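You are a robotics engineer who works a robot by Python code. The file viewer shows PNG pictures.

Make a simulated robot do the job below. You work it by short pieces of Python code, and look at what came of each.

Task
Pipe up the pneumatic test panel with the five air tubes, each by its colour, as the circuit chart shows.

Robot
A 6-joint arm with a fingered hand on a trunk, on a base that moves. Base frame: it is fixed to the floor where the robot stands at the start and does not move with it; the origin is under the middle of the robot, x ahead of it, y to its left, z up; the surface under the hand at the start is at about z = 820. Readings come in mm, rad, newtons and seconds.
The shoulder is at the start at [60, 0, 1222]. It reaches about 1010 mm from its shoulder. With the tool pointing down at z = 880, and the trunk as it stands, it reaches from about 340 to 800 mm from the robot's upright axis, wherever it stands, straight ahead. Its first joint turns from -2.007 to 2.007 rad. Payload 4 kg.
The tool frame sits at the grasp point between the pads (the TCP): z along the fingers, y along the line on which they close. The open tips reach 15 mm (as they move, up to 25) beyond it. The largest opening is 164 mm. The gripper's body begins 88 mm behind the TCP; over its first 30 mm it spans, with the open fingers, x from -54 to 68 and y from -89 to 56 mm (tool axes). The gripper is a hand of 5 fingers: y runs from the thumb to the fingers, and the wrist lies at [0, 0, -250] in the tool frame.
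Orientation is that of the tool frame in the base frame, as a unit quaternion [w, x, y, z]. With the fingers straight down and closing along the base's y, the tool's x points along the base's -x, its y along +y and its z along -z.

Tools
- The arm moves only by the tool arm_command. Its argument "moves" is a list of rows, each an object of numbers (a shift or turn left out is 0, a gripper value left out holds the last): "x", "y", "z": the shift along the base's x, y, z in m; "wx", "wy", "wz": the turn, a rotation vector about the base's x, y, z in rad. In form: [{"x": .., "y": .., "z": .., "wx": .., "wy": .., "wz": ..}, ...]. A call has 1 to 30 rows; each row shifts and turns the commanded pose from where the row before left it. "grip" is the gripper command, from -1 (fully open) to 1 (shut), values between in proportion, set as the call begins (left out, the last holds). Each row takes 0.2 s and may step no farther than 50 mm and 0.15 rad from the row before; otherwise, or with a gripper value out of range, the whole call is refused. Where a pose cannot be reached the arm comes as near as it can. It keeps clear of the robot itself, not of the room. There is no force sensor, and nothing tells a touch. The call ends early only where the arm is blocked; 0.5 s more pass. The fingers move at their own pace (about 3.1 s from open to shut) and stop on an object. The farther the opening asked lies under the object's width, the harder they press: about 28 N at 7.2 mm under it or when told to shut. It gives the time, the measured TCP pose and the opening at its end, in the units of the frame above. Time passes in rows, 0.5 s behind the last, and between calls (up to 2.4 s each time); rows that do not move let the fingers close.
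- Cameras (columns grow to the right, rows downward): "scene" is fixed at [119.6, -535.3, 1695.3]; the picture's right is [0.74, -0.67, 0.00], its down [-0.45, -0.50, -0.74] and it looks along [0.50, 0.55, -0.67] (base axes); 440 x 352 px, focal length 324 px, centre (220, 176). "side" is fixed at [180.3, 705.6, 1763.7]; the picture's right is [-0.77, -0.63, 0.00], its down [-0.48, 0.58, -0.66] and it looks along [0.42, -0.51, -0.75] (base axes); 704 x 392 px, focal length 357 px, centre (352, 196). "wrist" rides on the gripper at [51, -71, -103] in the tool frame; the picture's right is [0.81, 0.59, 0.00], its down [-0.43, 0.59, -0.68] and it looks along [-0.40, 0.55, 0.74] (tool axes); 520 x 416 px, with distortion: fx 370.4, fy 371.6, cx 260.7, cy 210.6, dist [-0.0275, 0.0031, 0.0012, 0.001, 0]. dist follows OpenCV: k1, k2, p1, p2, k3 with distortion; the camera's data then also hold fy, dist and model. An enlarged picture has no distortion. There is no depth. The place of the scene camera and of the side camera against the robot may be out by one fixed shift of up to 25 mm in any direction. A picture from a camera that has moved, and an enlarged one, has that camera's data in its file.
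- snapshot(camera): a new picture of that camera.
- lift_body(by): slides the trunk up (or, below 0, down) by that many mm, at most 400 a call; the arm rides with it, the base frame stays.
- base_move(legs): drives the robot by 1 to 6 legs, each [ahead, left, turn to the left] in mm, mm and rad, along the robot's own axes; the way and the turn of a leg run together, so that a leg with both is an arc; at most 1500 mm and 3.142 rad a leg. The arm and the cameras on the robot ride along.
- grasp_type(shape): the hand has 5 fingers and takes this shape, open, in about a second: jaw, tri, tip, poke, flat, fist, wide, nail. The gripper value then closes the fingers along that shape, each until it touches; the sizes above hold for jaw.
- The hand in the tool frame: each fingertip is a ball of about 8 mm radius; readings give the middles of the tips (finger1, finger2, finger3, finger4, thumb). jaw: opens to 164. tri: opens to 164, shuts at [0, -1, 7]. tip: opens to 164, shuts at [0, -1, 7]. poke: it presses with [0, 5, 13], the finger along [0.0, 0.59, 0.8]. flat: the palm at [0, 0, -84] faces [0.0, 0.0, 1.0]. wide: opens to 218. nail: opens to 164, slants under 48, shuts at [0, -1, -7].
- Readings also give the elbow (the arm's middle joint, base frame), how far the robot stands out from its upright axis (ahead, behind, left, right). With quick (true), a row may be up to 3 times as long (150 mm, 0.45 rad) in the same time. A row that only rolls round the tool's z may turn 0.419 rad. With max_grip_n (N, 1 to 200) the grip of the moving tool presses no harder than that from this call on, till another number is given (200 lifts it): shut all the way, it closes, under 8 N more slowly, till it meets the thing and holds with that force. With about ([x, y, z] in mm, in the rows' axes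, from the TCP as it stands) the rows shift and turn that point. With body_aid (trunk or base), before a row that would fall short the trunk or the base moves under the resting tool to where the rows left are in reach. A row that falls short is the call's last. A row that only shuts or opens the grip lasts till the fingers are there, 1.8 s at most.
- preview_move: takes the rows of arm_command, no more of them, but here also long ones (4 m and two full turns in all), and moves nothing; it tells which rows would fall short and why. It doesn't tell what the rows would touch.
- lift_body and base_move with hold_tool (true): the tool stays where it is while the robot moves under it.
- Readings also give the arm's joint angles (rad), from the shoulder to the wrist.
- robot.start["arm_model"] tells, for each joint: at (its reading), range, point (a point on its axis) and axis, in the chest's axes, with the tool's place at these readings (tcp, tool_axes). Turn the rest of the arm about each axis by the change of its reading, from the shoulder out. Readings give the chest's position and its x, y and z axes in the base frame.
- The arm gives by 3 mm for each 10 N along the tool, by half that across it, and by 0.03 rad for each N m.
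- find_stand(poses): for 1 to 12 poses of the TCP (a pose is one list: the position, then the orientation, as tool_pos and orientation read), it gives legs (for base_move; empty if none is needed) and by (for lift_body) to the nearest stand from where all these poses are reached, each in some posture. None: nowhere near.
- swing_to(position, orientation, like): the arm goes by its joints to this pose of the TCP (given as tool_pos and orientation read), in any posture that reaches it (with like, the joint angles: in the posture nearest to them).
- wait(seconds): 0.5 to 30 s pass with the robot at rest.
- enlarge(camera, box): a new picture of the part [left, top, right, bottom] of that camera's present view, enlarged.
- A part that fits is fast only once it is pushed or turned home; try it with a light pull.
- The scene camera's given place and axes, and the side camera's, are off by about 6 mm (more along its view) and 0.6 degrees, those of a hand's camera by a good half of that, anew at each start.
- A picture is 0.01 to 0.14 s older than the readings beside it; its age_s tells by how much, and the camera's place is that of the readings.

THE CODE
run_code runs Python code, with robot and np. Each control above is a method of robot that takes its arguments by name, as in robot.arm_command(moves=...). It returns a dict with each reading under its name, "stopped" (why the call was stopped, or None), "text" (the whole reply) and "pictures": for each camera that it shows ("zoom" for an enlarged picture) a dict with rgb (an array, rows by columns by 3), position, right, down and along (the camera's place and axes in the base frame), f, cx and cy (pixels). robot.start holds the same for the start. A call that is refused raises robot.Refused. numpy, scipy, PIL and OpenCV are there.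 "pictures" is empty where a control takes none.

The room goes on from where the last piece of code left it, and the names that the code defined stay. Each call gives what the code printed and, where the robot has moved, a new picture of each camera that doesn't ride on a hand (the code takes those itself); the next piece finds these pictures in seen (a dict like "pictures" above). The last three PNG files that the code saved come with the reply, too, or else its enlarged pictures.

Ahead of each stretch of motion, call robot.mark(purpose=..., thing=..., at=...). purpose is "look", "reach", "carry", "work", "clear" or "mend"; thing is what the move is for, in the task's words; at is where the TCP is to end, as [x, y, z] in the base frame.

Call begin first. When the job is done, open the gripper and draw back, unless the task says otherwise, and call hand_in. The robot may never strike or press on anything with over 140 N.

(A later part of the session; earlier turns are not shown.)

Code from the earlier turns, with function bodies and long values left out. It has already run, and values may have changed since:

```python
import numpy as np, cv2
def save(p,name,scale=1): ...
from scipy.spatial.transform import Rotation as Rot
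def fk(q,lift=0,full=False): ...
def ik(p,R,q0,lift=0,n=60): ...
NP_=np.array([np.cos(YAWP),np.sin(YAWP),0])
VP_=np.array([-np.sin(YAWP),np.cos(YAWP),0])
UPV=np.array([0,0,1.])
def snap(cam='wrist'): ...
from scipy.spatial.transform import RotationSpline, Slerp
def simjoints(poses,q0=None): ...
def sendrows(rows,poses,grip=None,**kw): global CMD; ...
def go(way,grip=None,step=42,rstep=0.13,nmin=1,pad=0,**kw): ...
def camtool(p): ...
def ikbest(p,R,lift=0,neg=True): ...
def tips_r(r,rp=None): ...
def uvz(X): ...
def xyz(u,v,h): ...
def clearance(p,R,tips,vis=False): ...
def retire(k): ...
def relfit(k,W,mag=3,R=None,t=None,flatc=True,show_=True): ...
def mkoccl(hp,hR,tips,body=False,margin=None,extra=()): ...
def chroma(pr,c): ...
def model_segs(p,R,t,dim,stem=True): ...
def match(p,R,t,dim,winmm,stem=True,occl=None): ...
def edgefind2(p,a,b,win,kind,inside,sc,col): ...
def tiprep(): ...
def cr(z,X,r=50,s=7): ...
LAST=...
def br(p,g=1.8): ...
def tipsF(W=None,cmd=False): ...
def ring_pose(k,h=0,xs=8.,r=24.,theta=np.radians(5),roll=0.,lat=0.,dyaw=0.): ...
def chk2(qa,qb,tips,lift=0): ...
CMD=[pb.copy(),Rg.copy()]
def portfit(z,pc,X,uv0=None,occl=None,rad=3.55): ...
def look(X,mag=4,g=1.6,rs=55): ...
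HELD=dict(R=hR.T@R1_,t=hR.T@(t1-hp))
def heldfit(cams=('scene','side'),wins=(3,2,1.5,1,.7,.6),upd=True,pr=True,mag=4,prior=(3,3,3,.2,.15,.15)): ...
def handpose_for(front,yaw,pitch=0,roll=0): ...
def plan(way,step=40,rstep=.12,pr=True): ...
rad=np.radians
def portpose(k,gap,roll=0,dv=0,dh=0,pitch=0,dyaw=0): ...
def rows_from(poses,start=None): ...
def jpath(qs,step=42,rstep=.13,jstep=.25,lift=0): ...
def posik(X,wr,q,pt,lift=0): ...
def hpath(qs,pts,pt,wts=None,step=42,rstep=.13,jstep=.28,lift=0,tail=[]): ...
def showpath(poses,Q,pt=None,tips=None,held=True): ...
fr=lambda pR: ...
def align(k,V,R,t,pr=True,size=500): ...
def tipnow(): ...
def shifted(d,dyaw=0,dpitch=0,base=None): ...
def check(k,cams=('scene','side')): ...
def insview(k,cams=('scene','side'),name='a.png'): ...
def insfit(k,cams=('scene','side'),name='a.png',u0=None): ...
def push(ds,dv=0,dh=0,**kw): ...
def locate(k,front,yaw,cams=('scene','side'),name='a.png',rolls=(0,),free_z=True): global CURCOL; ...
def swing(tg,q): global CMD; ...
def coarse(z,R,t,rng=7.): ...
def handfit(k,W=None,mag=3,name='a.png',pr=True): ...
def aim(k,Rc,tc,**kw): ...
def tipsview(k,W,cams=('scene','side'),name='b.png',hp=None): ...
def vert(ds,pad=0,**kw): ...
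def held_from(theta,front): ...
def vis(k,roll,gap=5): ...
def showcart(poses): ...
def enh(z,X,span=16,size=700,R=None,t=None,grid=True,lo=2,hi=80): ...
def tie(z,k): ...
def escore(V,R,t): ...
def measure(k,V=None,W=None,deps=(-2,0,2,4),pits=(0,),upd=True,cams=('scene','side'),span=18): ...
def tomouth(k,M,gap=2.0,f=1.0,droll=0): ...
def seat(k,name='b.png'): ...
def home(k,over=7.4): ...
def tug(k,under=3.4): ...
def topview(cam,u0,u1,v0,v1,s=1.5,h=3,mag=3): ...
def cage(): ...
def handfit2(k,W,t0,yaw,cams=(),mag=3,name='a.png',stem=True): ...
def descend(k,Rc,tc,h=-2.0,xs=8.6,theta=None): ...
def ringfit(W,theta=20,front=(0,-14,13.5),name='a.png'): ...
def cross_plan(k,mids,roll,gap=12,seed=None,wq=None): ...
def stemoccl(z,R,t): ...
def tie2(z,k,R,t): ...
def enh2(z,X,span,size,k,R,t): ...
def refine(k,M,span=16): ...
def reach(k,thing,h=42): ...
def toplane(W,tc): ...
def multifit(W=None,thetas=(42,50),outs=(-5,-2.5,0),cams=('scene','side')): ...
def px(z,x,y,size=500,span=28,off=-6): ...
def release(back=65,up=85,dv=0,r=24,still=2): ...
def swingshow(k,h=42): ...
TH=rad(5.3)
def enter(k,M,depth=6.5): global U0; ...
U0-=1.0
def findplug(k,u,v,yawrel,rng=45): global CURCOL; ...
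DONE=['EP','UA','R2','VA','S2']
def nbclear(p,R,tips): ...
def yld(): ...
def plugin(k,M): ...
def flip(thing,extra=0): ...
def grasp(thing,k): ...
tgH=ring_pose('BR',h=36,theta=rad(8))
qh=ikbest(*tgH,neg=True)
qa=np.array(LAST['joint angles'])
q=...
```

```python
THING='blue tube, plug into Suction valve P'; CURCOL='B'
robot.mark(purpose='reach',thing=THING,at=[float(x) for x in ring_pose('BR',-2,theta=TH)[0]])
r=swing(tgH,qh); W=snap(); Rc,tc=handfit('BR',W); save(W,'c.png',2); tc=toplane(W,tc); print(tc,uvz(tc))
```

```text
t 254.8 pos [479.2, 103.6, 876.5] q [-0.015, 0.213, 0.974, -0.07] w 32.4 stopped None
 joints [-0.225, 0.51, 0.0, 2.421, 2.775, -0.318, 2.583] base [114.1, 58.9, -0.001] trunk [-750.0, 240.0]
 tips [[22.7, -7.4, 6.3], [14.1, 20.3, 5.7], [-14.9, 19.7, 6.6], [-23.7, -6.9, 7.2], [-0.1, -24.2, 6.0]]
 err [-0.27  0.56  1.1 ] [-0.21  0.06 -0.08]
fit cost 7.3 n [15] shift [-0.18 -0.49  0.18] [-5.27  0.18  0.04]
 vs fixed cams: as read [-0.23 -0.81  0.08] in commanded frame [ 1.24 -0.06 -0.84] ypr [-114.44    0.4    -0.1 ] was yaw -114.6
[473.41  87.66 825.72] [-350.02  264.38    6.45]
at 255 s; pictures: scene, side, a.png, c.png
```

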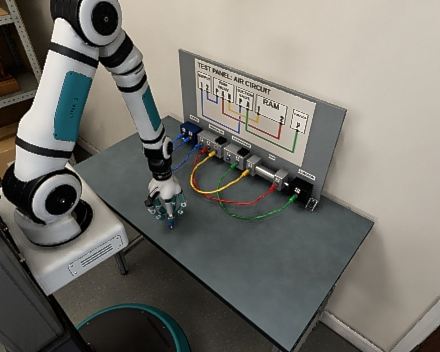

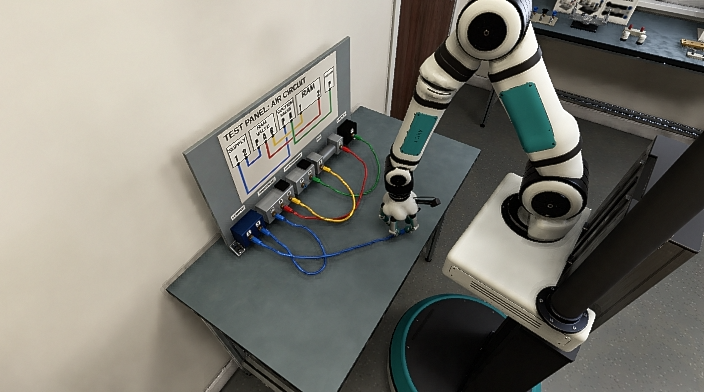

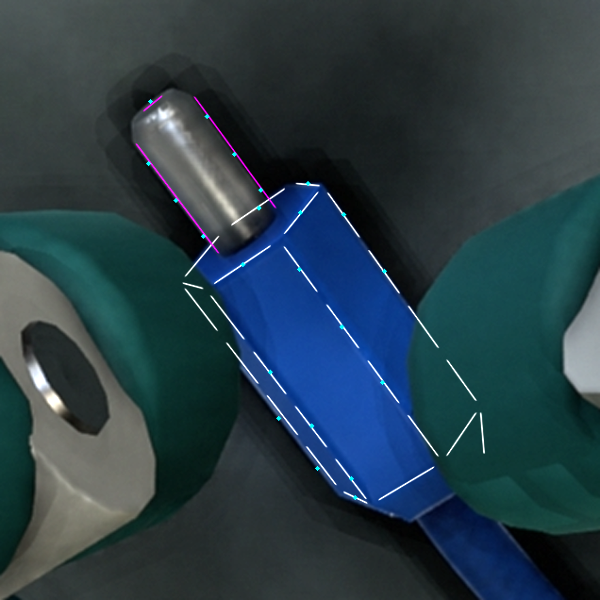

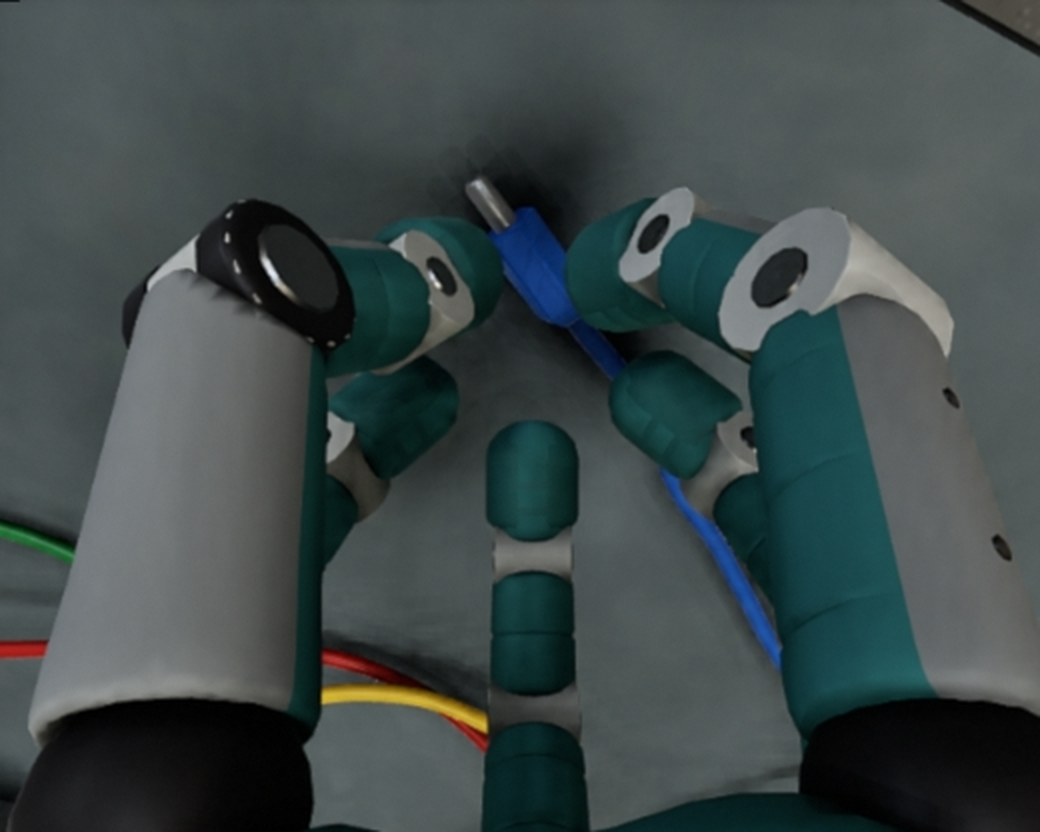

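```python
hp,hR=camtool(W); t0=hR@CMD[1].T@(tc-CMD[0])+hp-0.3*hR[:,0]; yw=Rot.from_matrix(Rc).as_euler('ZYX')[0]
Rc2,tc2=handfit2('BR',W,t0,yw); tc2=toplane(W,tc2); print(tc2,tc2-tc)
tg=aim('BR',Rc2,tc2,h=-2.2,xs=7.8,theta=TH); H=CMD[0][2]-tg[0][2]; hs=[x for x in (H*.8,H*.5) if x>13]+[min(9.5,H-1),5,2.2,0]
sl=Slerp([0,1],Rot.from_matrix([CMD[1],tg[1]])); poses=[]
for x in hs:
    f=min(1,(H-x)/max(H-9.5,1)); p=CMD[0]+(tg[0]-CMD[0])*f; p[2]=tg[0][2]+x; poses.append((p,sl(f).as_matrix()))
poses+=[(tg[0]+x*UPV,tg[1]) for x in (5,10,16)]
Q,m=simjoints(poses); print(Q[:,4:7],m); print(robot.preview_move(moves=rows_from(poses))['text'][:200])
```

```text
fit cost 6.5 n [22] shift [ 0.14 -0.19  0.04] [ 0.77 -0.42 -0.1 ]
 as read [471.96  86.75 826.79] commanded frame [473.43  87.49 825.87] ypr [-114.43   -0.2     0.75]
[473.49  87.51 825.72] [ 0.08 -0.15  0.  ]
[[ 2.77 -0.28  2.58]
 [ 2.76 -0.24  2.58]
 [ 2.75 -0.2   2.58]
 [ 2.73 -0.19  2.6 ]
 [ 2.72 -0.18  2.61]
 [ 2.71 -0.18  2.62]
 [ 2.73 -0.19  2.6 ]
 [ 2.75 -0.2   2.57]
 [ 2.78 -0.21  2.55]] [1.74 0.85 0.15 0.08 1.13 0.38]
every row is in reach
fingertips at the last pose, as now bent (base frame): [[456.0, 104.0, 847.0], [476.0, 126.0, 845.0], [501.0, 114.0, 844.0], [498.0, 86.0, 846.0], [470.0, 80.0, 849.0]]
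at 255 s; pictures: scene, side, a.png
```

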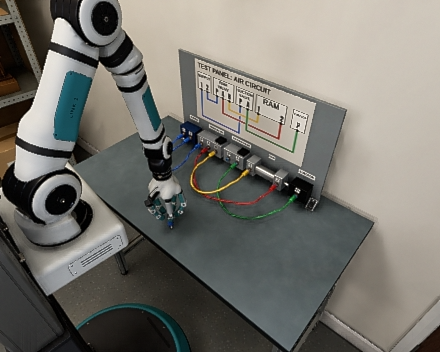

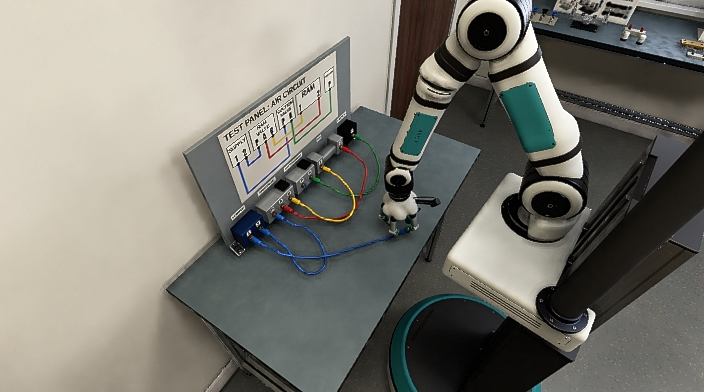

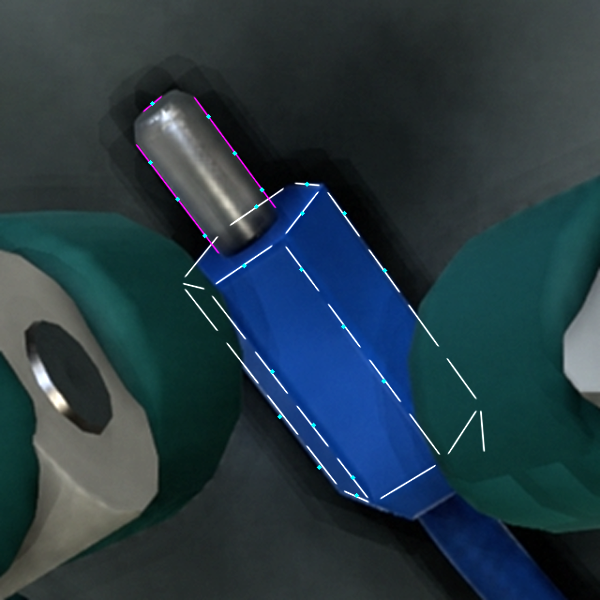

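```python
W=descend('BR',Rc2,tc2,h=-2.2,xs=7.8)
```

```text
t 256.4 pos [479.8, 101.9, 839.2] q [-0.009, 0.209, 0.977, -0.047] w 33.5 stopped None
 joints [-0.199, 0.625, 0.0, 2.4, 2.704, -0.19, 2.627] base [114.1, 58.9, -0.001] trunk [-750.0, 240.0]
 tips [[22.7, -7.4, 6.3], [14.1, 20.3, 5.7], [-14.9, 19.7, 6.6], [-23.7, -6.9, 7.2], [-0.3, -25.0, 6.3]]
 err [-0.61 -0.85  2.87] [-0.22 -0.03  0.29]
at 257 s; pictures: scene, side, b.png, c.png
```

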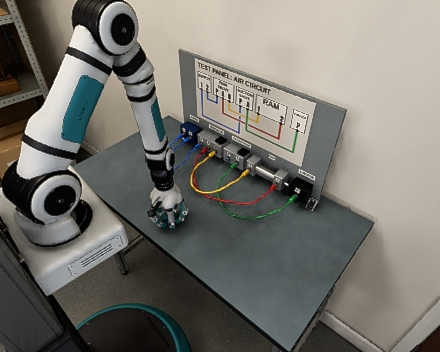

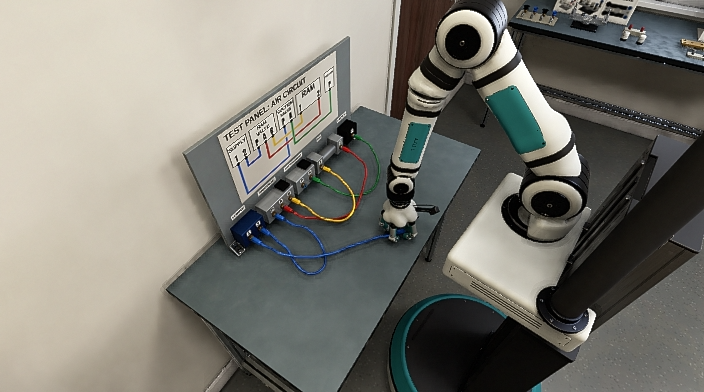

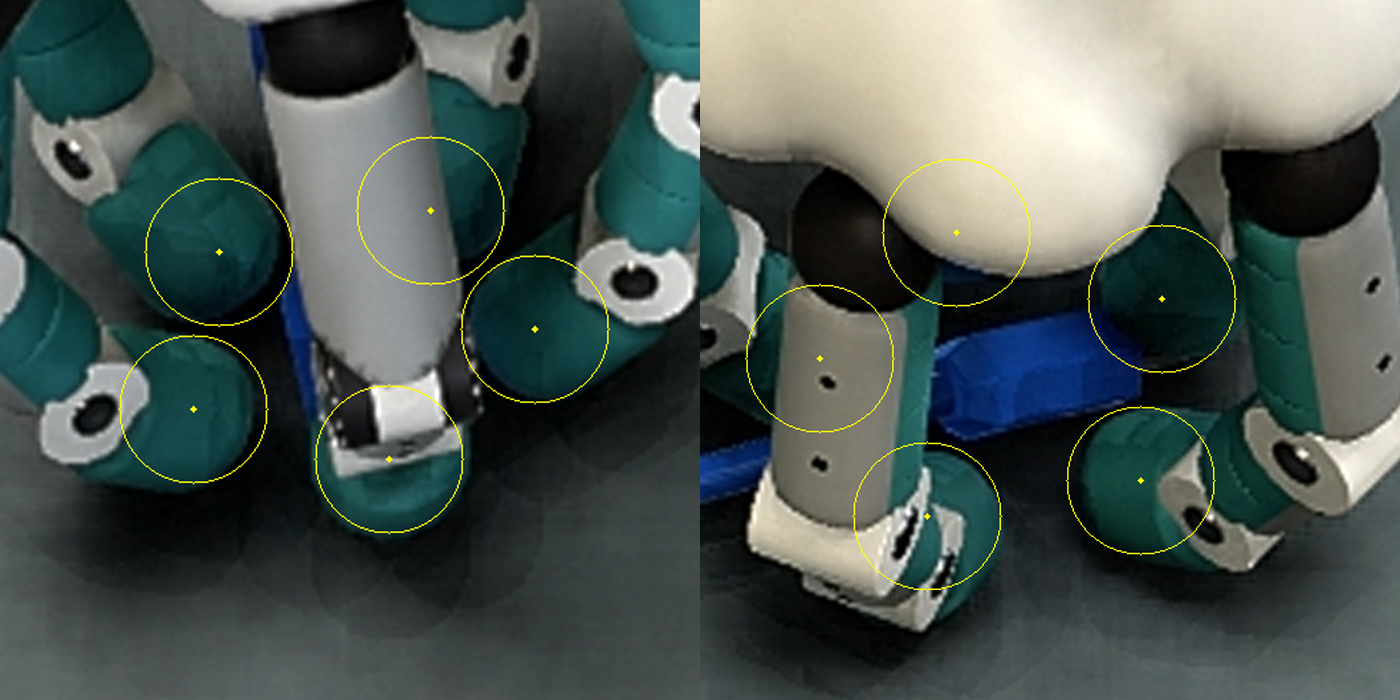

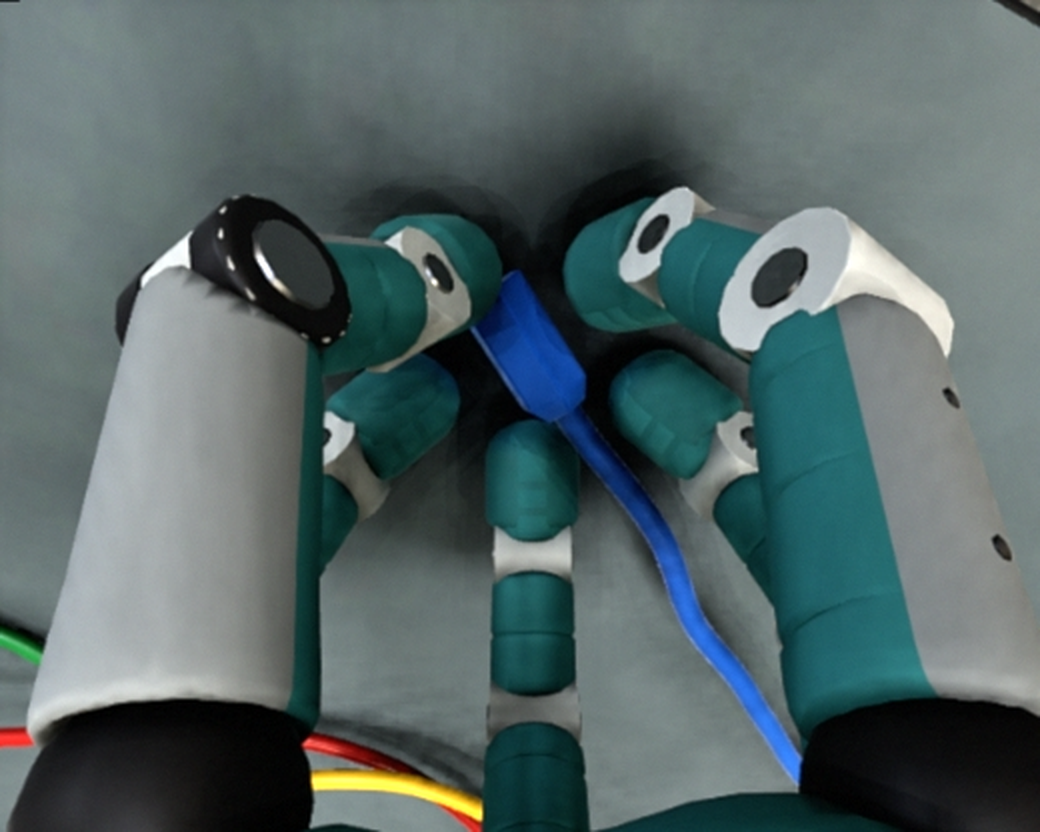

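```python
W=grasp(THING,'BR'); print(HELD)
```

```text
t 258.2 pos [479.9, 103.7, 839.7] q [-0.01, 0.209, 0.977, -0.048] w 21.8 stopped None
 joints [-0.201, 0.625, 0.0, 2.398, 2.704, -0.192, 2.627] base [114.1, 59.0, -0.001] trunk [-750.0, 240.0]
 tips [[14.2, -5.2, 7.6], [11.2, 14.3, 7.3], [-8.6, 12.3, 8.5], [-11.5, -4.4, 6.9], [-0.2, -23.9, 7.0]]
 err [-0.51  0.95  3.37] [-0.3   0.1   0.29]
t 259.3 pos [481.4, 101.8, 845.5] q [-0.009, 0.21, 0.977, -0.045] w 20.3 stopped None
 joints [-0.194, 0.597, 0.0, 2.414, 2.747, -0.197, 2.578] base [114.1, 59.0, -0.001] trunk [-750.0, 240.0]
 tips [[13.5, -4.9, 6.3], [10.0, 12.3, 8.1], [-9.5, 10.0, 7.4], [-10.9, -3.8, 5.9], [-0.2, -20.1, 5.1]]
 err [ 0.99 -0.95 -0.83] [ 0.01 -0.09  0.18]
t 260.5 pos [480.5, 103.9, 852.8] q [-0.009, 0.21, 0.977, -0.045] w 18.8 stopped None
 joints [-0.195, 0.576, 0.0, 2.419, 2.777, -0.213, 2.55] base [114.1, 58.9, -0.001] trunk [-750.0, 240.0]
 tips [[11.6, -5.6, 5.3], [9.7, 9.2, 5.7], [-8.1, 7.5, 6.2], [-9.1, -5.6, 4.4], [0.3, -18.2, 4.6]]
 err [0.09 1.15 0.47] [ 0.01 -0.09  0.18]
NOT TURNED: easing and tightening
t 261.2 pos [480.5, 103.9, 852.7] q [-0.009, 0.21, 0.977, -0.045] w 17.1 stopped None
 joints [-0.195, 0.576, 0.0, 2.417, 2.777, -0.213, 2.55] base [114.1, 58.9, -0.001] trunk [-750.0, 240.0]
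 tips [[11.8, -5.8, 7.7], [9.7, 10.2, 5.9], [-8.6, 7.7, 6.6], [-9.0, -5.4, 6.7], [0.2, -19.0, 6.4]]
 err [0.09 1.15 0.37] [ 0.01 -0.09  0.18]
t 261.9 pos [480.4, 103.8, 853.0] q [-0.009, 0.21, 0.977, -0.045] w 15.7 stopped None
 joints [-0.195, 0.576, 0.0, 2.417, 2.777, -0.213, 2.55] base [114.1, 58.9, -0.001] trunk [-750.0, 240.0]
 tips [[10.6, -4.8, 5.6], [10.1, 8.1, 6.0], [-7.5, 7.1, 7.6], [-9.0, -5.4, 6.7], [0.8, -11.4, 2.2]]
 err [-0.01  1.05  0.67] [ 0.01 -0.09  0.18]
fit cost 10.0 n [10, 13, 0] shift [ 1.13 -1.54  0.98] [4.24 0.17 3.91]
in hand: front [ -0.28 -14.96  23.16] axis [-0.07 -0.67  0.74] theta_rel 47.9 tip moved [-0.36 -1.43  0.14]
tip [-354.15  255.66    3.93]
{'R': array([[-0.07, -0.99,  0.07],
       [-0.67, -0.01, -0.74],
       [ 0.74, -0.1 , -0.66]]), 't': array([ -0.28, -14.96,  23.16])}
at 262 s; pictures: scene, side, a.png, c.png
```

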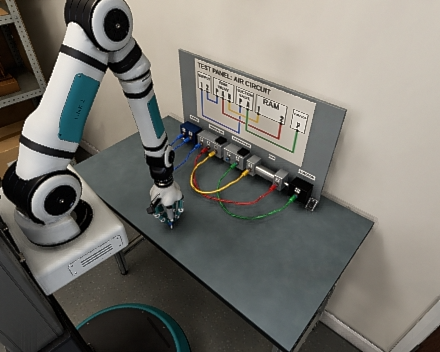

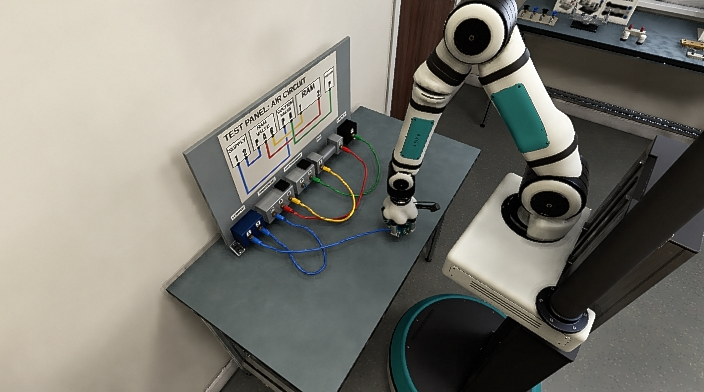

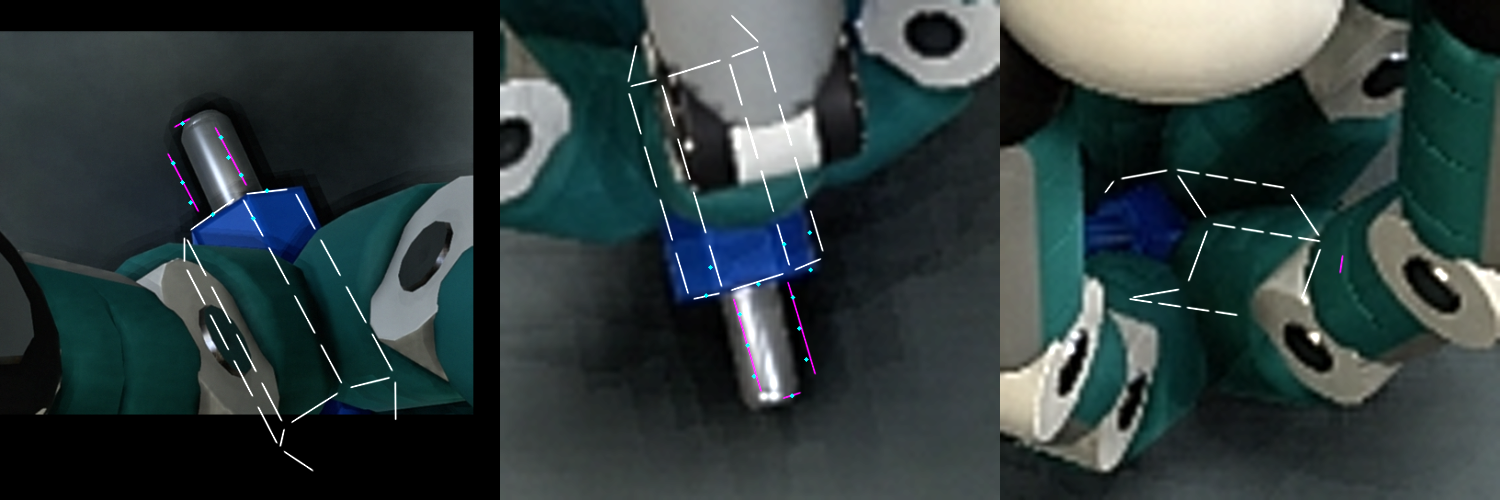

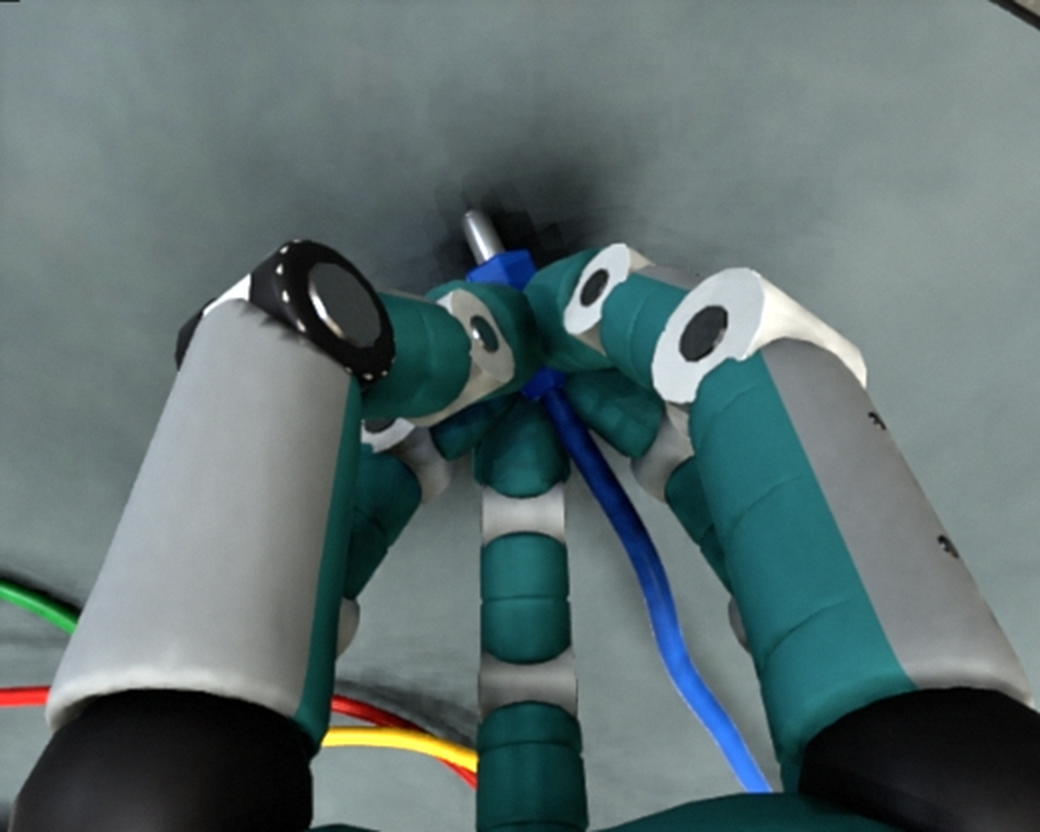

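```python
HELD.update(held_from(rad(50.5),[0.2,-14.0,25.3]))
q0,e=ik(*CMD,np.array(LAST['joint angles'])); roll=rad(-13); tg=portpose('UP',12,roll=roll); q2=ikbest(*tg,neg=True)
q1,e=ik(*portpose('UP',58,roll=roll,dh=16,pitch=rad(4),dyaw=rad(-6)),q2)
print(q0,q1,q2,uvz(fr(CMD)))
pts=[fr(CMD),xyz(-338,270,38),xyz(-270,275,76),xyz(-175,290,88),fr(fk(q1)),fr(tg)]
qa=q0.copy(); qa[4]-=.13; qa[5]-=.05
poses,Q=hpath([q0,qa,None,None,q1,q2],pts,HELD['t'],step=38,rstep=.125,jstep=.25); poses[-1]=tg
showpath(poses,Q); rows=rows_from(poses); print(robot.preview_move(moves=rows)['text'][:150]); print(simjoints(poses)[1])
print([nbclear(p,R,LAST['fingertips']) for p,R in poses[-4:]])
```

```text
[-0.19  0.58  0.    2.41  2.78 -0.21  2.55] [-0.37  0.75  0.    2.19  0.68 -0.67  2.66] [-0.3   0.86  0.    2.07  0.44 -0.72  2.74] [-349.89  264.72    9.16]
[-347.  267.   20.] [-110.   45.] [ 2.74 -0.23  2.55] (288.9, 21, 27.9)
[-338.  270.   38.] [-102.   44.] [ 2.65 -0.26  2.55] (289.8, 6, 45.1)
[-327.  272.   49.] [-94.  42.] [ 2.56 -0.29  2.55] (284.2, 9, 56.2)
[-312.  273.   59.] [-86.  40.] [ 2.46 -0.32  2.55] (273.2, 9, 65.3)
[-297.  273.   67.] [-79.  38.] [ 2.36 -0.34  2.55] (261.9, 9, 72.0)
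[-281.  274.   73.] [-72.  35.] [ 2.25 -0.36  2.55] (250.9, 9, 76.5)
[-267.  275.   77.] [-66.  32.] [ 2.15 -0.39  2.56] (240.9, 9, 78.9)
[-254.  277.   79.] [-60.  29.] [ 2.04 -0.41  2.56] (231.7, 9, 80.4)
[-240.  279.   82.] [-54.  26.] [ 1.93 -0.43  2.57] (222.8, 9, 81.8)
[-225.  281.   84.] [-48.  24.] [ 1.82 -0.45  2.57] (213.5, 10, 82.8)
[-210.  284.   86.] [-42.  21.] [ 1.7  -0.48  2.58] (202.5, 10, 83.2)
[-195.  286.   87.] [-37.  18.] [ 1.58 -0.5   2.58] (191.0, 10, 83.0)
[-179.  289.   88.] [-31.  16.] [ 1.46 -0.52  2.59] (179.0, 10, 82.1)
[-162.  293.   88.] [-25.  13.] [ 1.33 -0.55  2.6 ] (166.4, 10, 80.4)
[-144.  298.   86.] [-19.  11.] [ 1.19 -0.57  2.61] (152.0, 11, 77.5)
[-125.  303.   83.] [-13.   9.] [ 1.04 -0.6   2.62] (134.2, 11, 73.4)
[-103.  309.   79.] [-7.  7.] [ 0.89 -0.63  2.64] (113.5, 11, 67.9)
[-77. 313.  73.] [-0.  4.] [ 0.72 -0.66  2.65] (88.0, 11, 59.5)
[-42. 313.  62.] [5. 2.] [ 0.53 -0.7   2.7 ] (53.7, 11, 46.0)
[-25. 312.  55.] [7. 0.] [ 0.44 -0.72  2.74] (36.6, 14, 37.6)
every row is in reach
fingertips at the last pose, as now bent (base frame): [[771.0, 161.0, 882.0], [763.0, 159.0, 872.0], [763.0, 177.0, 868.0], [76
[1.49 0.75 0.13 0.13 0.7  0.26]
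[{}, {}, {'UA': (np.float64(38.4), np.float64(20.0)), 'VB': (np.float64(44.4), np.float64(28.9))}, {'UA': (np.float64(23.5), np.float64(10.5)), 'VB': (np.float64(33.5), np.float64(20.0))}]
at 262 s; pictures: scene, side
```

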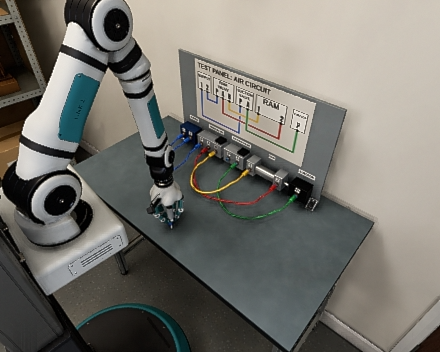

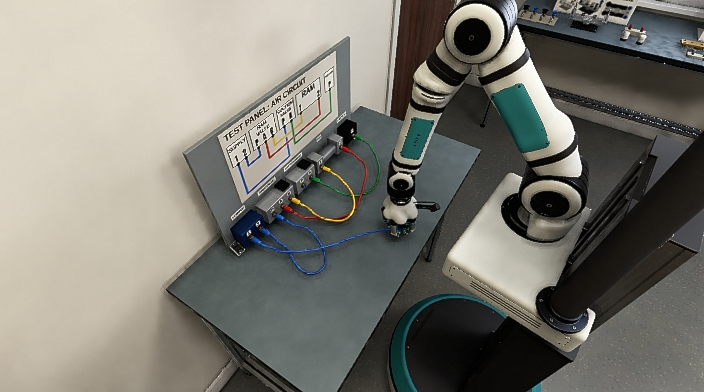

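```python
robot.mark(purpose='carry',thing=THING,at=[float(x) for x in poses[-1][0]])
r=sendrows(rows,poses); CURCOL='B'
M=measure('UP',deps=(-3,-1.5,0,1.5,3))
```

```text
t 266.4 pos [763.4, 172.5, 881.1] q [-0.247, 0.704, -0.562, 0.357] w 16.1 stopped None
 joints [-0.302, 0.852, 0.0, 2.08, 0.449, -0.707, 2.737] base [114.1, 58.9, -0.001] trunk [-750.0, 240.0]
 tips [[10.4, -4.3, 6.1], [9.2, 6.3, 5.7], [-8.5, 6.4, 7.0], [-9.0, -5.4, 6.7], [0.3, -9.8, 0.8]]
 err [1.16 1.18 1.87] [-0.03  0.24 -0.15]
  start -3 0 score [28.1  3.  14.3] d [11.44  1.38 -3.62] yaw,pitch -0.8 -0.3
  start -1.5 0 score [28.2  4.9 16.9] d [11.18  1.29 -3.19] yaw,pitch -0.6 -0.7
  start 0 0 score [28.1  2.3 21.3] d [10.5   1.06 -1.76] yaw,pitch -0.4 -0.7
  start 1.5 0 score [27.7  3.9 14.2] d [10.06  0.94 -0.86] yaw,pitch -0.2 -0.7
  start 3 0 score [27.7  8.5 14.5] d [ 9.68  0.87 -0.38] yaw,pitch -0.2 -1.7
tied [([1.3, -1.2, 0.5], np.float64(0.97), 40), ([-0.0, -0.1, -0.1], np.float64(0.9), 40), ([0.0, 0.0, 0.0], np.float64(0.92), 40)]
in hand [  0.77 -14.63  24.68] [ 0.01 -0.65  0.76] theta 49.6
hole-tip (u,v,h) [10.5   1.06 -1.76] dyaw -0.4 pitch -0.7
at 266 s; pictures: scene, side, a.png
```

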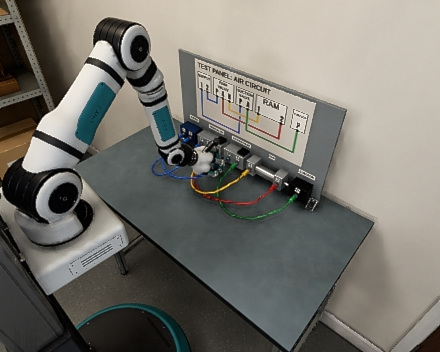

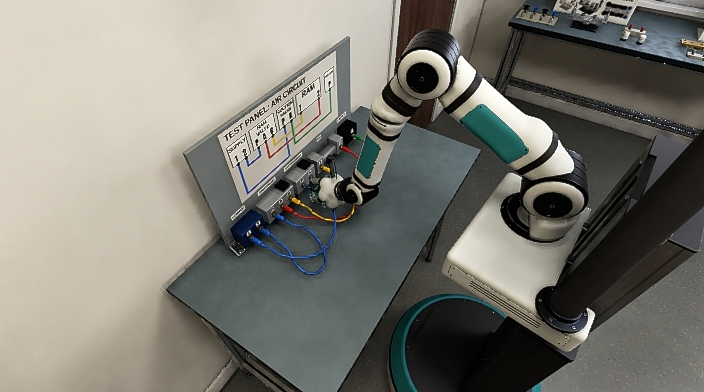

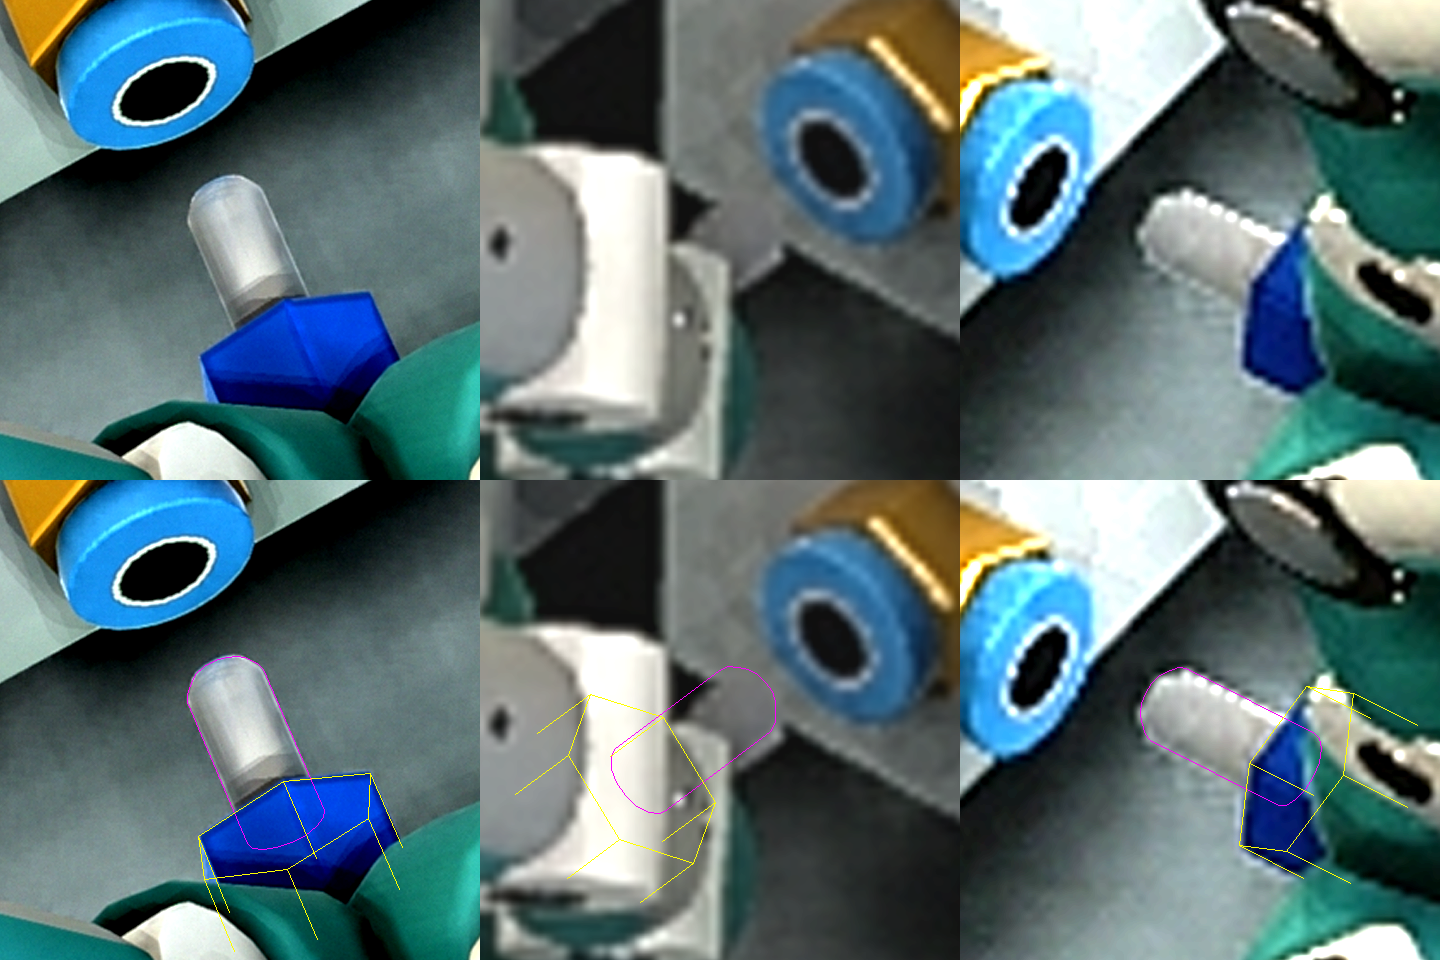

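```python
M['d']=10.1*NP_+.95*VP_-1.0*UPV; M['pitch']=rad(-1.0); M['dyaw']=rad(-.3)
tg=tomouth('UP',M,f=.9,gap=3); print(nbclear(tg[0]+15.9*NP_,tg[1],LAST['fingertips']))
robot.mark(purpose='carry',thing=THING,at=[float(x) for x in tg[0]])
r=go([tg],nmin=2)
M=measure('UP',deps=(-1,0,1,2,3)); M=refine('UP',M)
```

```text
joints [ 0.45 -0.68  2.72] home [ 0.46 -0.64  2.69] retreat [ 0.51 -0.63  2.67] clear home (13.9, 11, 37.5) (5.7, 14, 25.7)
{'UA': (np.float64(14.8), np.float64(7.6)), 'VB': (np.float64(22.9), np.float64(19.3))}
t 267.3 pos [768.9, 172.0, 879.4] q [-0.245, 0.71, -0.559, 0.351] w 16.1 stopped None
 joints [-0.293, 0.855, 0.0, 2.059, 0.442, -0.675, 2.724] base [114.1, 58.9, -0.001] trunk [-750.0, 240.0]
 tips [[10.4, -4.3, 6.1], [9.2, 6.3, 5.7], [-8.5, 6.4, 7.0], [-9.0, -5.4, 6.7], [0.3, -9.8, 0.8]]
 err [-0.36 -0.91  0.52] [0.01 0.12 0.3 ]
  start -1 0 score [28.5  5.5  9.4] d [ 5.56  1.27 -2.96] yaw,pitch 0.1 0.4
  start 0 0 score [28.5  4.9  9.3] d [ 5.03  1.12 -1.98] yaw,pitch 0.1 0.0
  start 1 0 score [27.9  6.2 16.4] d [3.92 0.82 0.09] yaw,pitch 0.1 -0.9
  start 2 0 score [27.9  6.3 16.5] d [3.9  0.82 0.11] yaw,pitch 0.1 -0.9
  start 3 0 score [27.9  6.8 20.4] d [3.73 0.77 0.37] yaw,pitch 0.3 -1.3
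tied [([0.9, -2.9, -0.1], np.float64(0.99), 40), ([-0.1, -0.0, -0.1], np.float64(0.91), 40), ([0.0, 0.0, -0.0], np.float64(0.93), 40)]
in hand [ -0.11 -13.64  27.25] [ 0.01 -0.67  0.75] theta 48.2
hole-tip (u,v,h) [3.73 0.77 0.37] dyaw 0.3 pitch -1.3
  retie [-0.    0.01 -0.  ] 1.01 37
refined hole-tip [3.72 0.77 0.38] dyaw 0.2 pitch -1.4 [27.9  6.3 20.5]
at 267 s; pictures: scene, side, a.png
```

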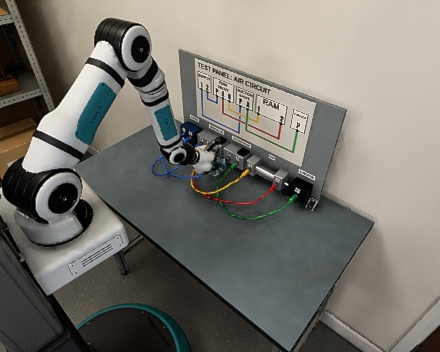

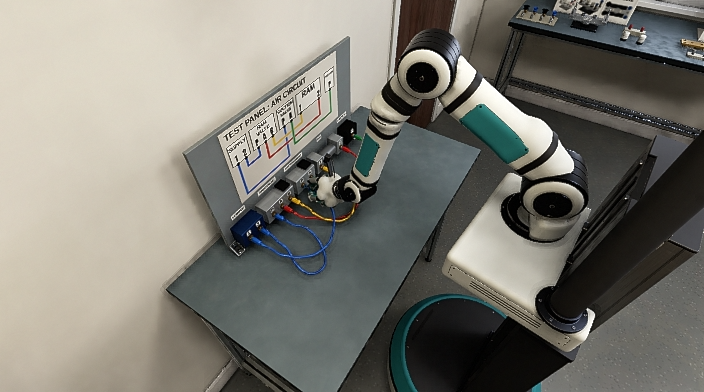

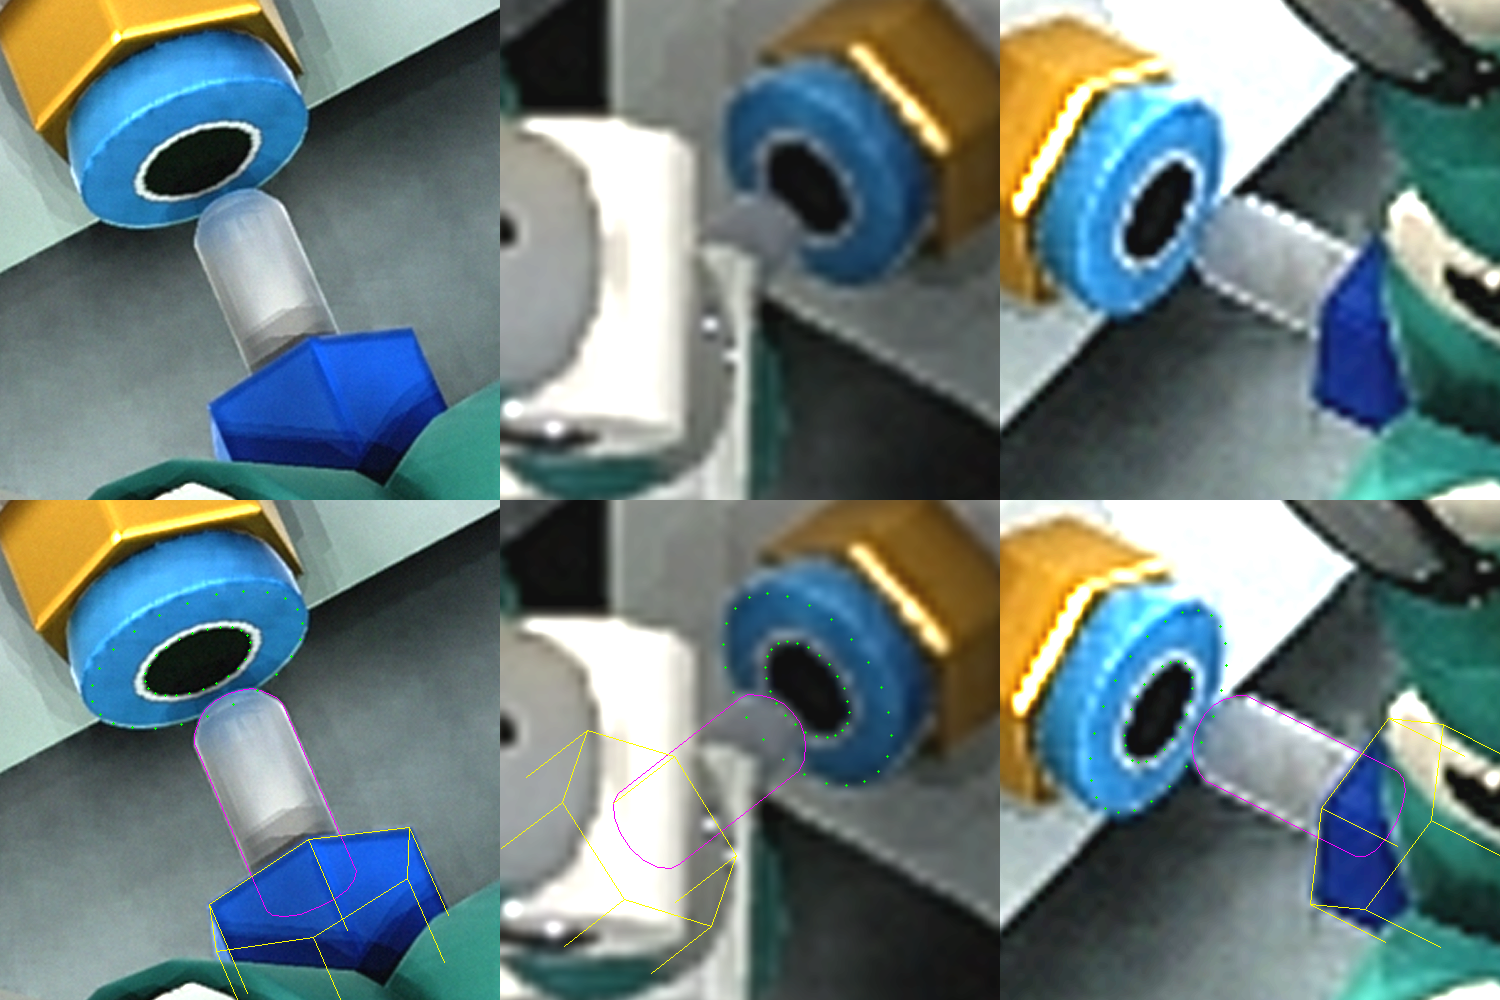

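```python
d_old=M['d'].copy()
M=measure('UP',deps=(-1,0,1,2)); M=refine('UP',M)
if np.linalg.norm(M['d']-d_old)<.6: plugin('UP',M)
else: print('fit moved',M['d']-d_old)
```

```text
start -1 0 score [28.1  6.1 15.4] d [ 4.11  0.86 -0.16] yaw,pitch 0.1 -0.5
  start 0 0 score [28.   6.4 16.4] d [3.88 0.81 0.13] yaw,pitch 0.1 -1.0
  start 1 0 score [28.   6.3 16.5] d [3.86 0.81 0.15] yaw,pitch 0.1 -1.1
  start 2 0 score [27.9  7.1 20.1] d [3.69 0.76 0.41] yaw,pitch 0.2 -1.5
tied [([0.9, -2.9, -0.1], np.float64(0.99), 40), ([-0.1, -0.0, -0.1], np.float64(0.91), 40), ([0.0, 0.1, -0.0], np.float64(0.94), 40)]
in hand [ -0.13 -13.61  27.32] [ 0.01 -0.67  0.74] theta 48.0
hole-tip (u,v,h) [3.69 0.76 0.41] dyaw 0.2 pitch -1.5
  retie [-0.    0.01  0.  ] 1.01 37
refined hole-tip [3.71 0.77 0.38] dyaw 0.2 pitch -1.4 [27.9  6.3 20.2]
t 268.4 pos [778.1, 175.1, 880.1] q [-0.245, 0.709, -0.56, 0.35] w 16.2 stopped None
 joints [-0.291, 0.862, 0.0, 2.033, 0.452, -0.66, 2.712] base [114.1, 58.9, -0.001] trunk [-750.0, 240.0]
 tips [[10.4, -4.3, 6.1], [9.2, 6.3, 5.7], [-8.5, 6.4, 7.0], [-9.0, -5.4, 6.7], [0.3, -9.8, 0.8]]
 err [-1.21  0.22  0.84] [0.14 0.19 0.18]
 in hand shift (plug axes) [-0.1  -0.09 -0.07] commanded past contact -6.4 yield 1.2
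t 269.7 pos [789.1, 176.4, 880.3] q [-0.244, 0.71, -0.56, 0.351] w 16.1 stopped None
 joints [-0.288, 0.874, 0.0, 1.998, 0.463, -0.635, 2.695] base [114.0, 58.9, -0.001] trunk [-750.0, 240.0]
 tips [[10.4, -4.3, 6.1], [10.7, 7.7, 6.4], [-7.9, 6.6, 6.3], [-8.9, -4.2, 5.9], [0.3, -9.8, 0.8]]
 err [-3.92 -0.11  1.04] [-0.03  0.21  0.18]
 in hand shift (plug axes) [-0.02 -0.06 -0.07] commanded past contact 7.4 yield 3.9
at 270 s; pictures: scene, side, c.png, a.png
```

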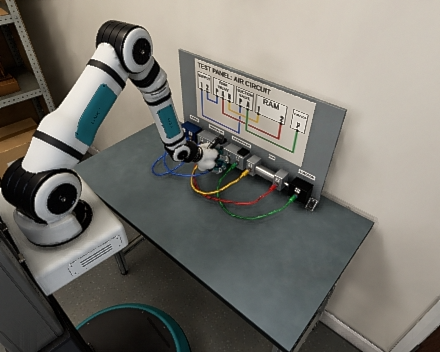

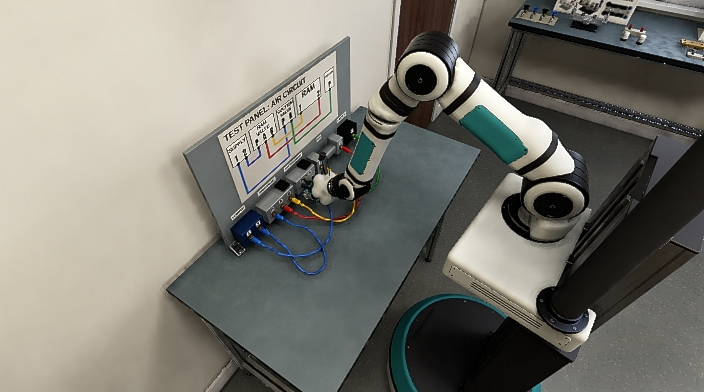

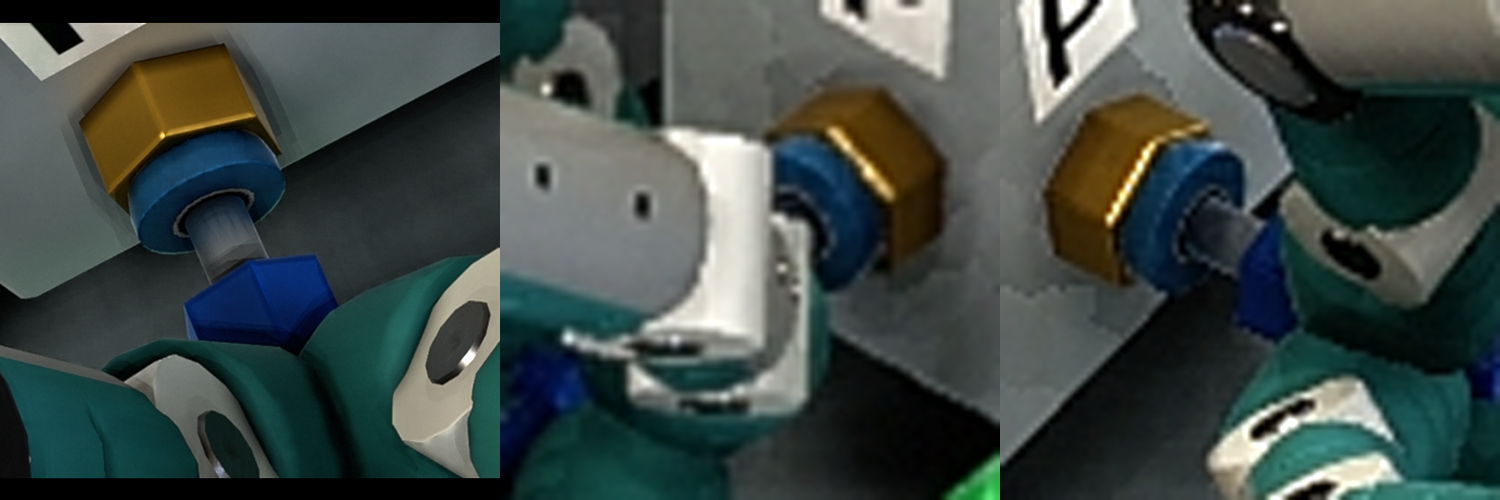

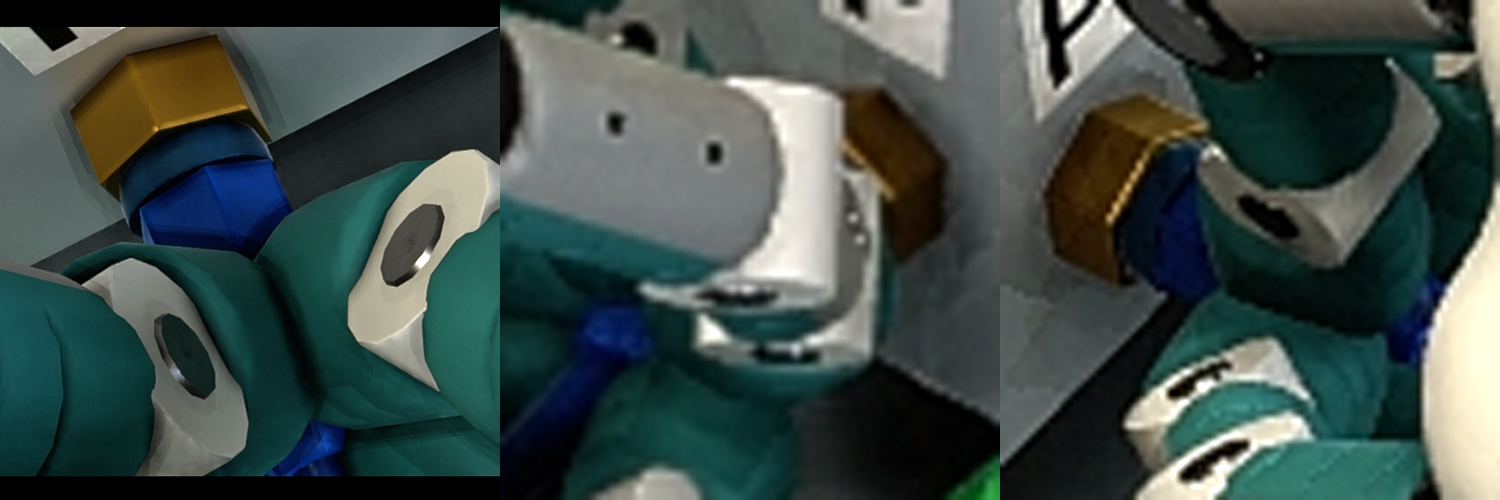

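```python
robot.mark(purpose='work',thing=THING,at=[float(x) for x in LAST['tool_pos']])
r=push([.8,.7]); W,V=seat('UP','a.png')
U0+=.6
W,V=tug('UP')
```

```text
t 270.1 pos [789.2, 176.5, 880.4] q [-0.244, 0.71, -0.56, 0.351] w 16.1 stopped None
 joints [-0.288, 0.874, 0.0, 1.997, 0.463, -0.634, 2.693] base [114.1, 59.0, -0.001] trunk [-750.0, 240.0]
 tips [[10.4, -4.3, 6.1], [10.7, 7.7, 6.4], [-7.9, 6.6, 6.3], [-8.9, -4.2, 5.9], [0.3, -9.8, 0.8]]
 err [-5.31 -0.19  1.14] [-0.03  0.21  0.18]
 in hand shift (plug axes) [-0.01 -0.13 -0.09] commanded past contact 8.9 yield 5.3
t 270.9 pos [788.6, 176.5, 880.6] q [-0.246, 0.709, -0.56, 0.352] w 16.1 stopped None
 joints [-0.29, 0.869, 0.0, 2.011, 0.454, -0.649, 2.705] base [114.4, 59.0, -0.001] trunk [-750.0, 240.0]
 tips [[10.4, -4.3, 6.1], [10.0, 6.6, 6.1], [-7.3, 6.0, 6.0], [-8.9, -5.6, 5.7], [0.3, -9.8, 0.8]]
 err [5.71 1.19 1.34] [ 0.09 -0.04  0.16]
 in hand shift (plug axes) [-0.01 -0.16 -0.1 ] commanded past contact -3.4 yield -5.8
at 271 s; pictures: scene, side, a.png, b.png
```

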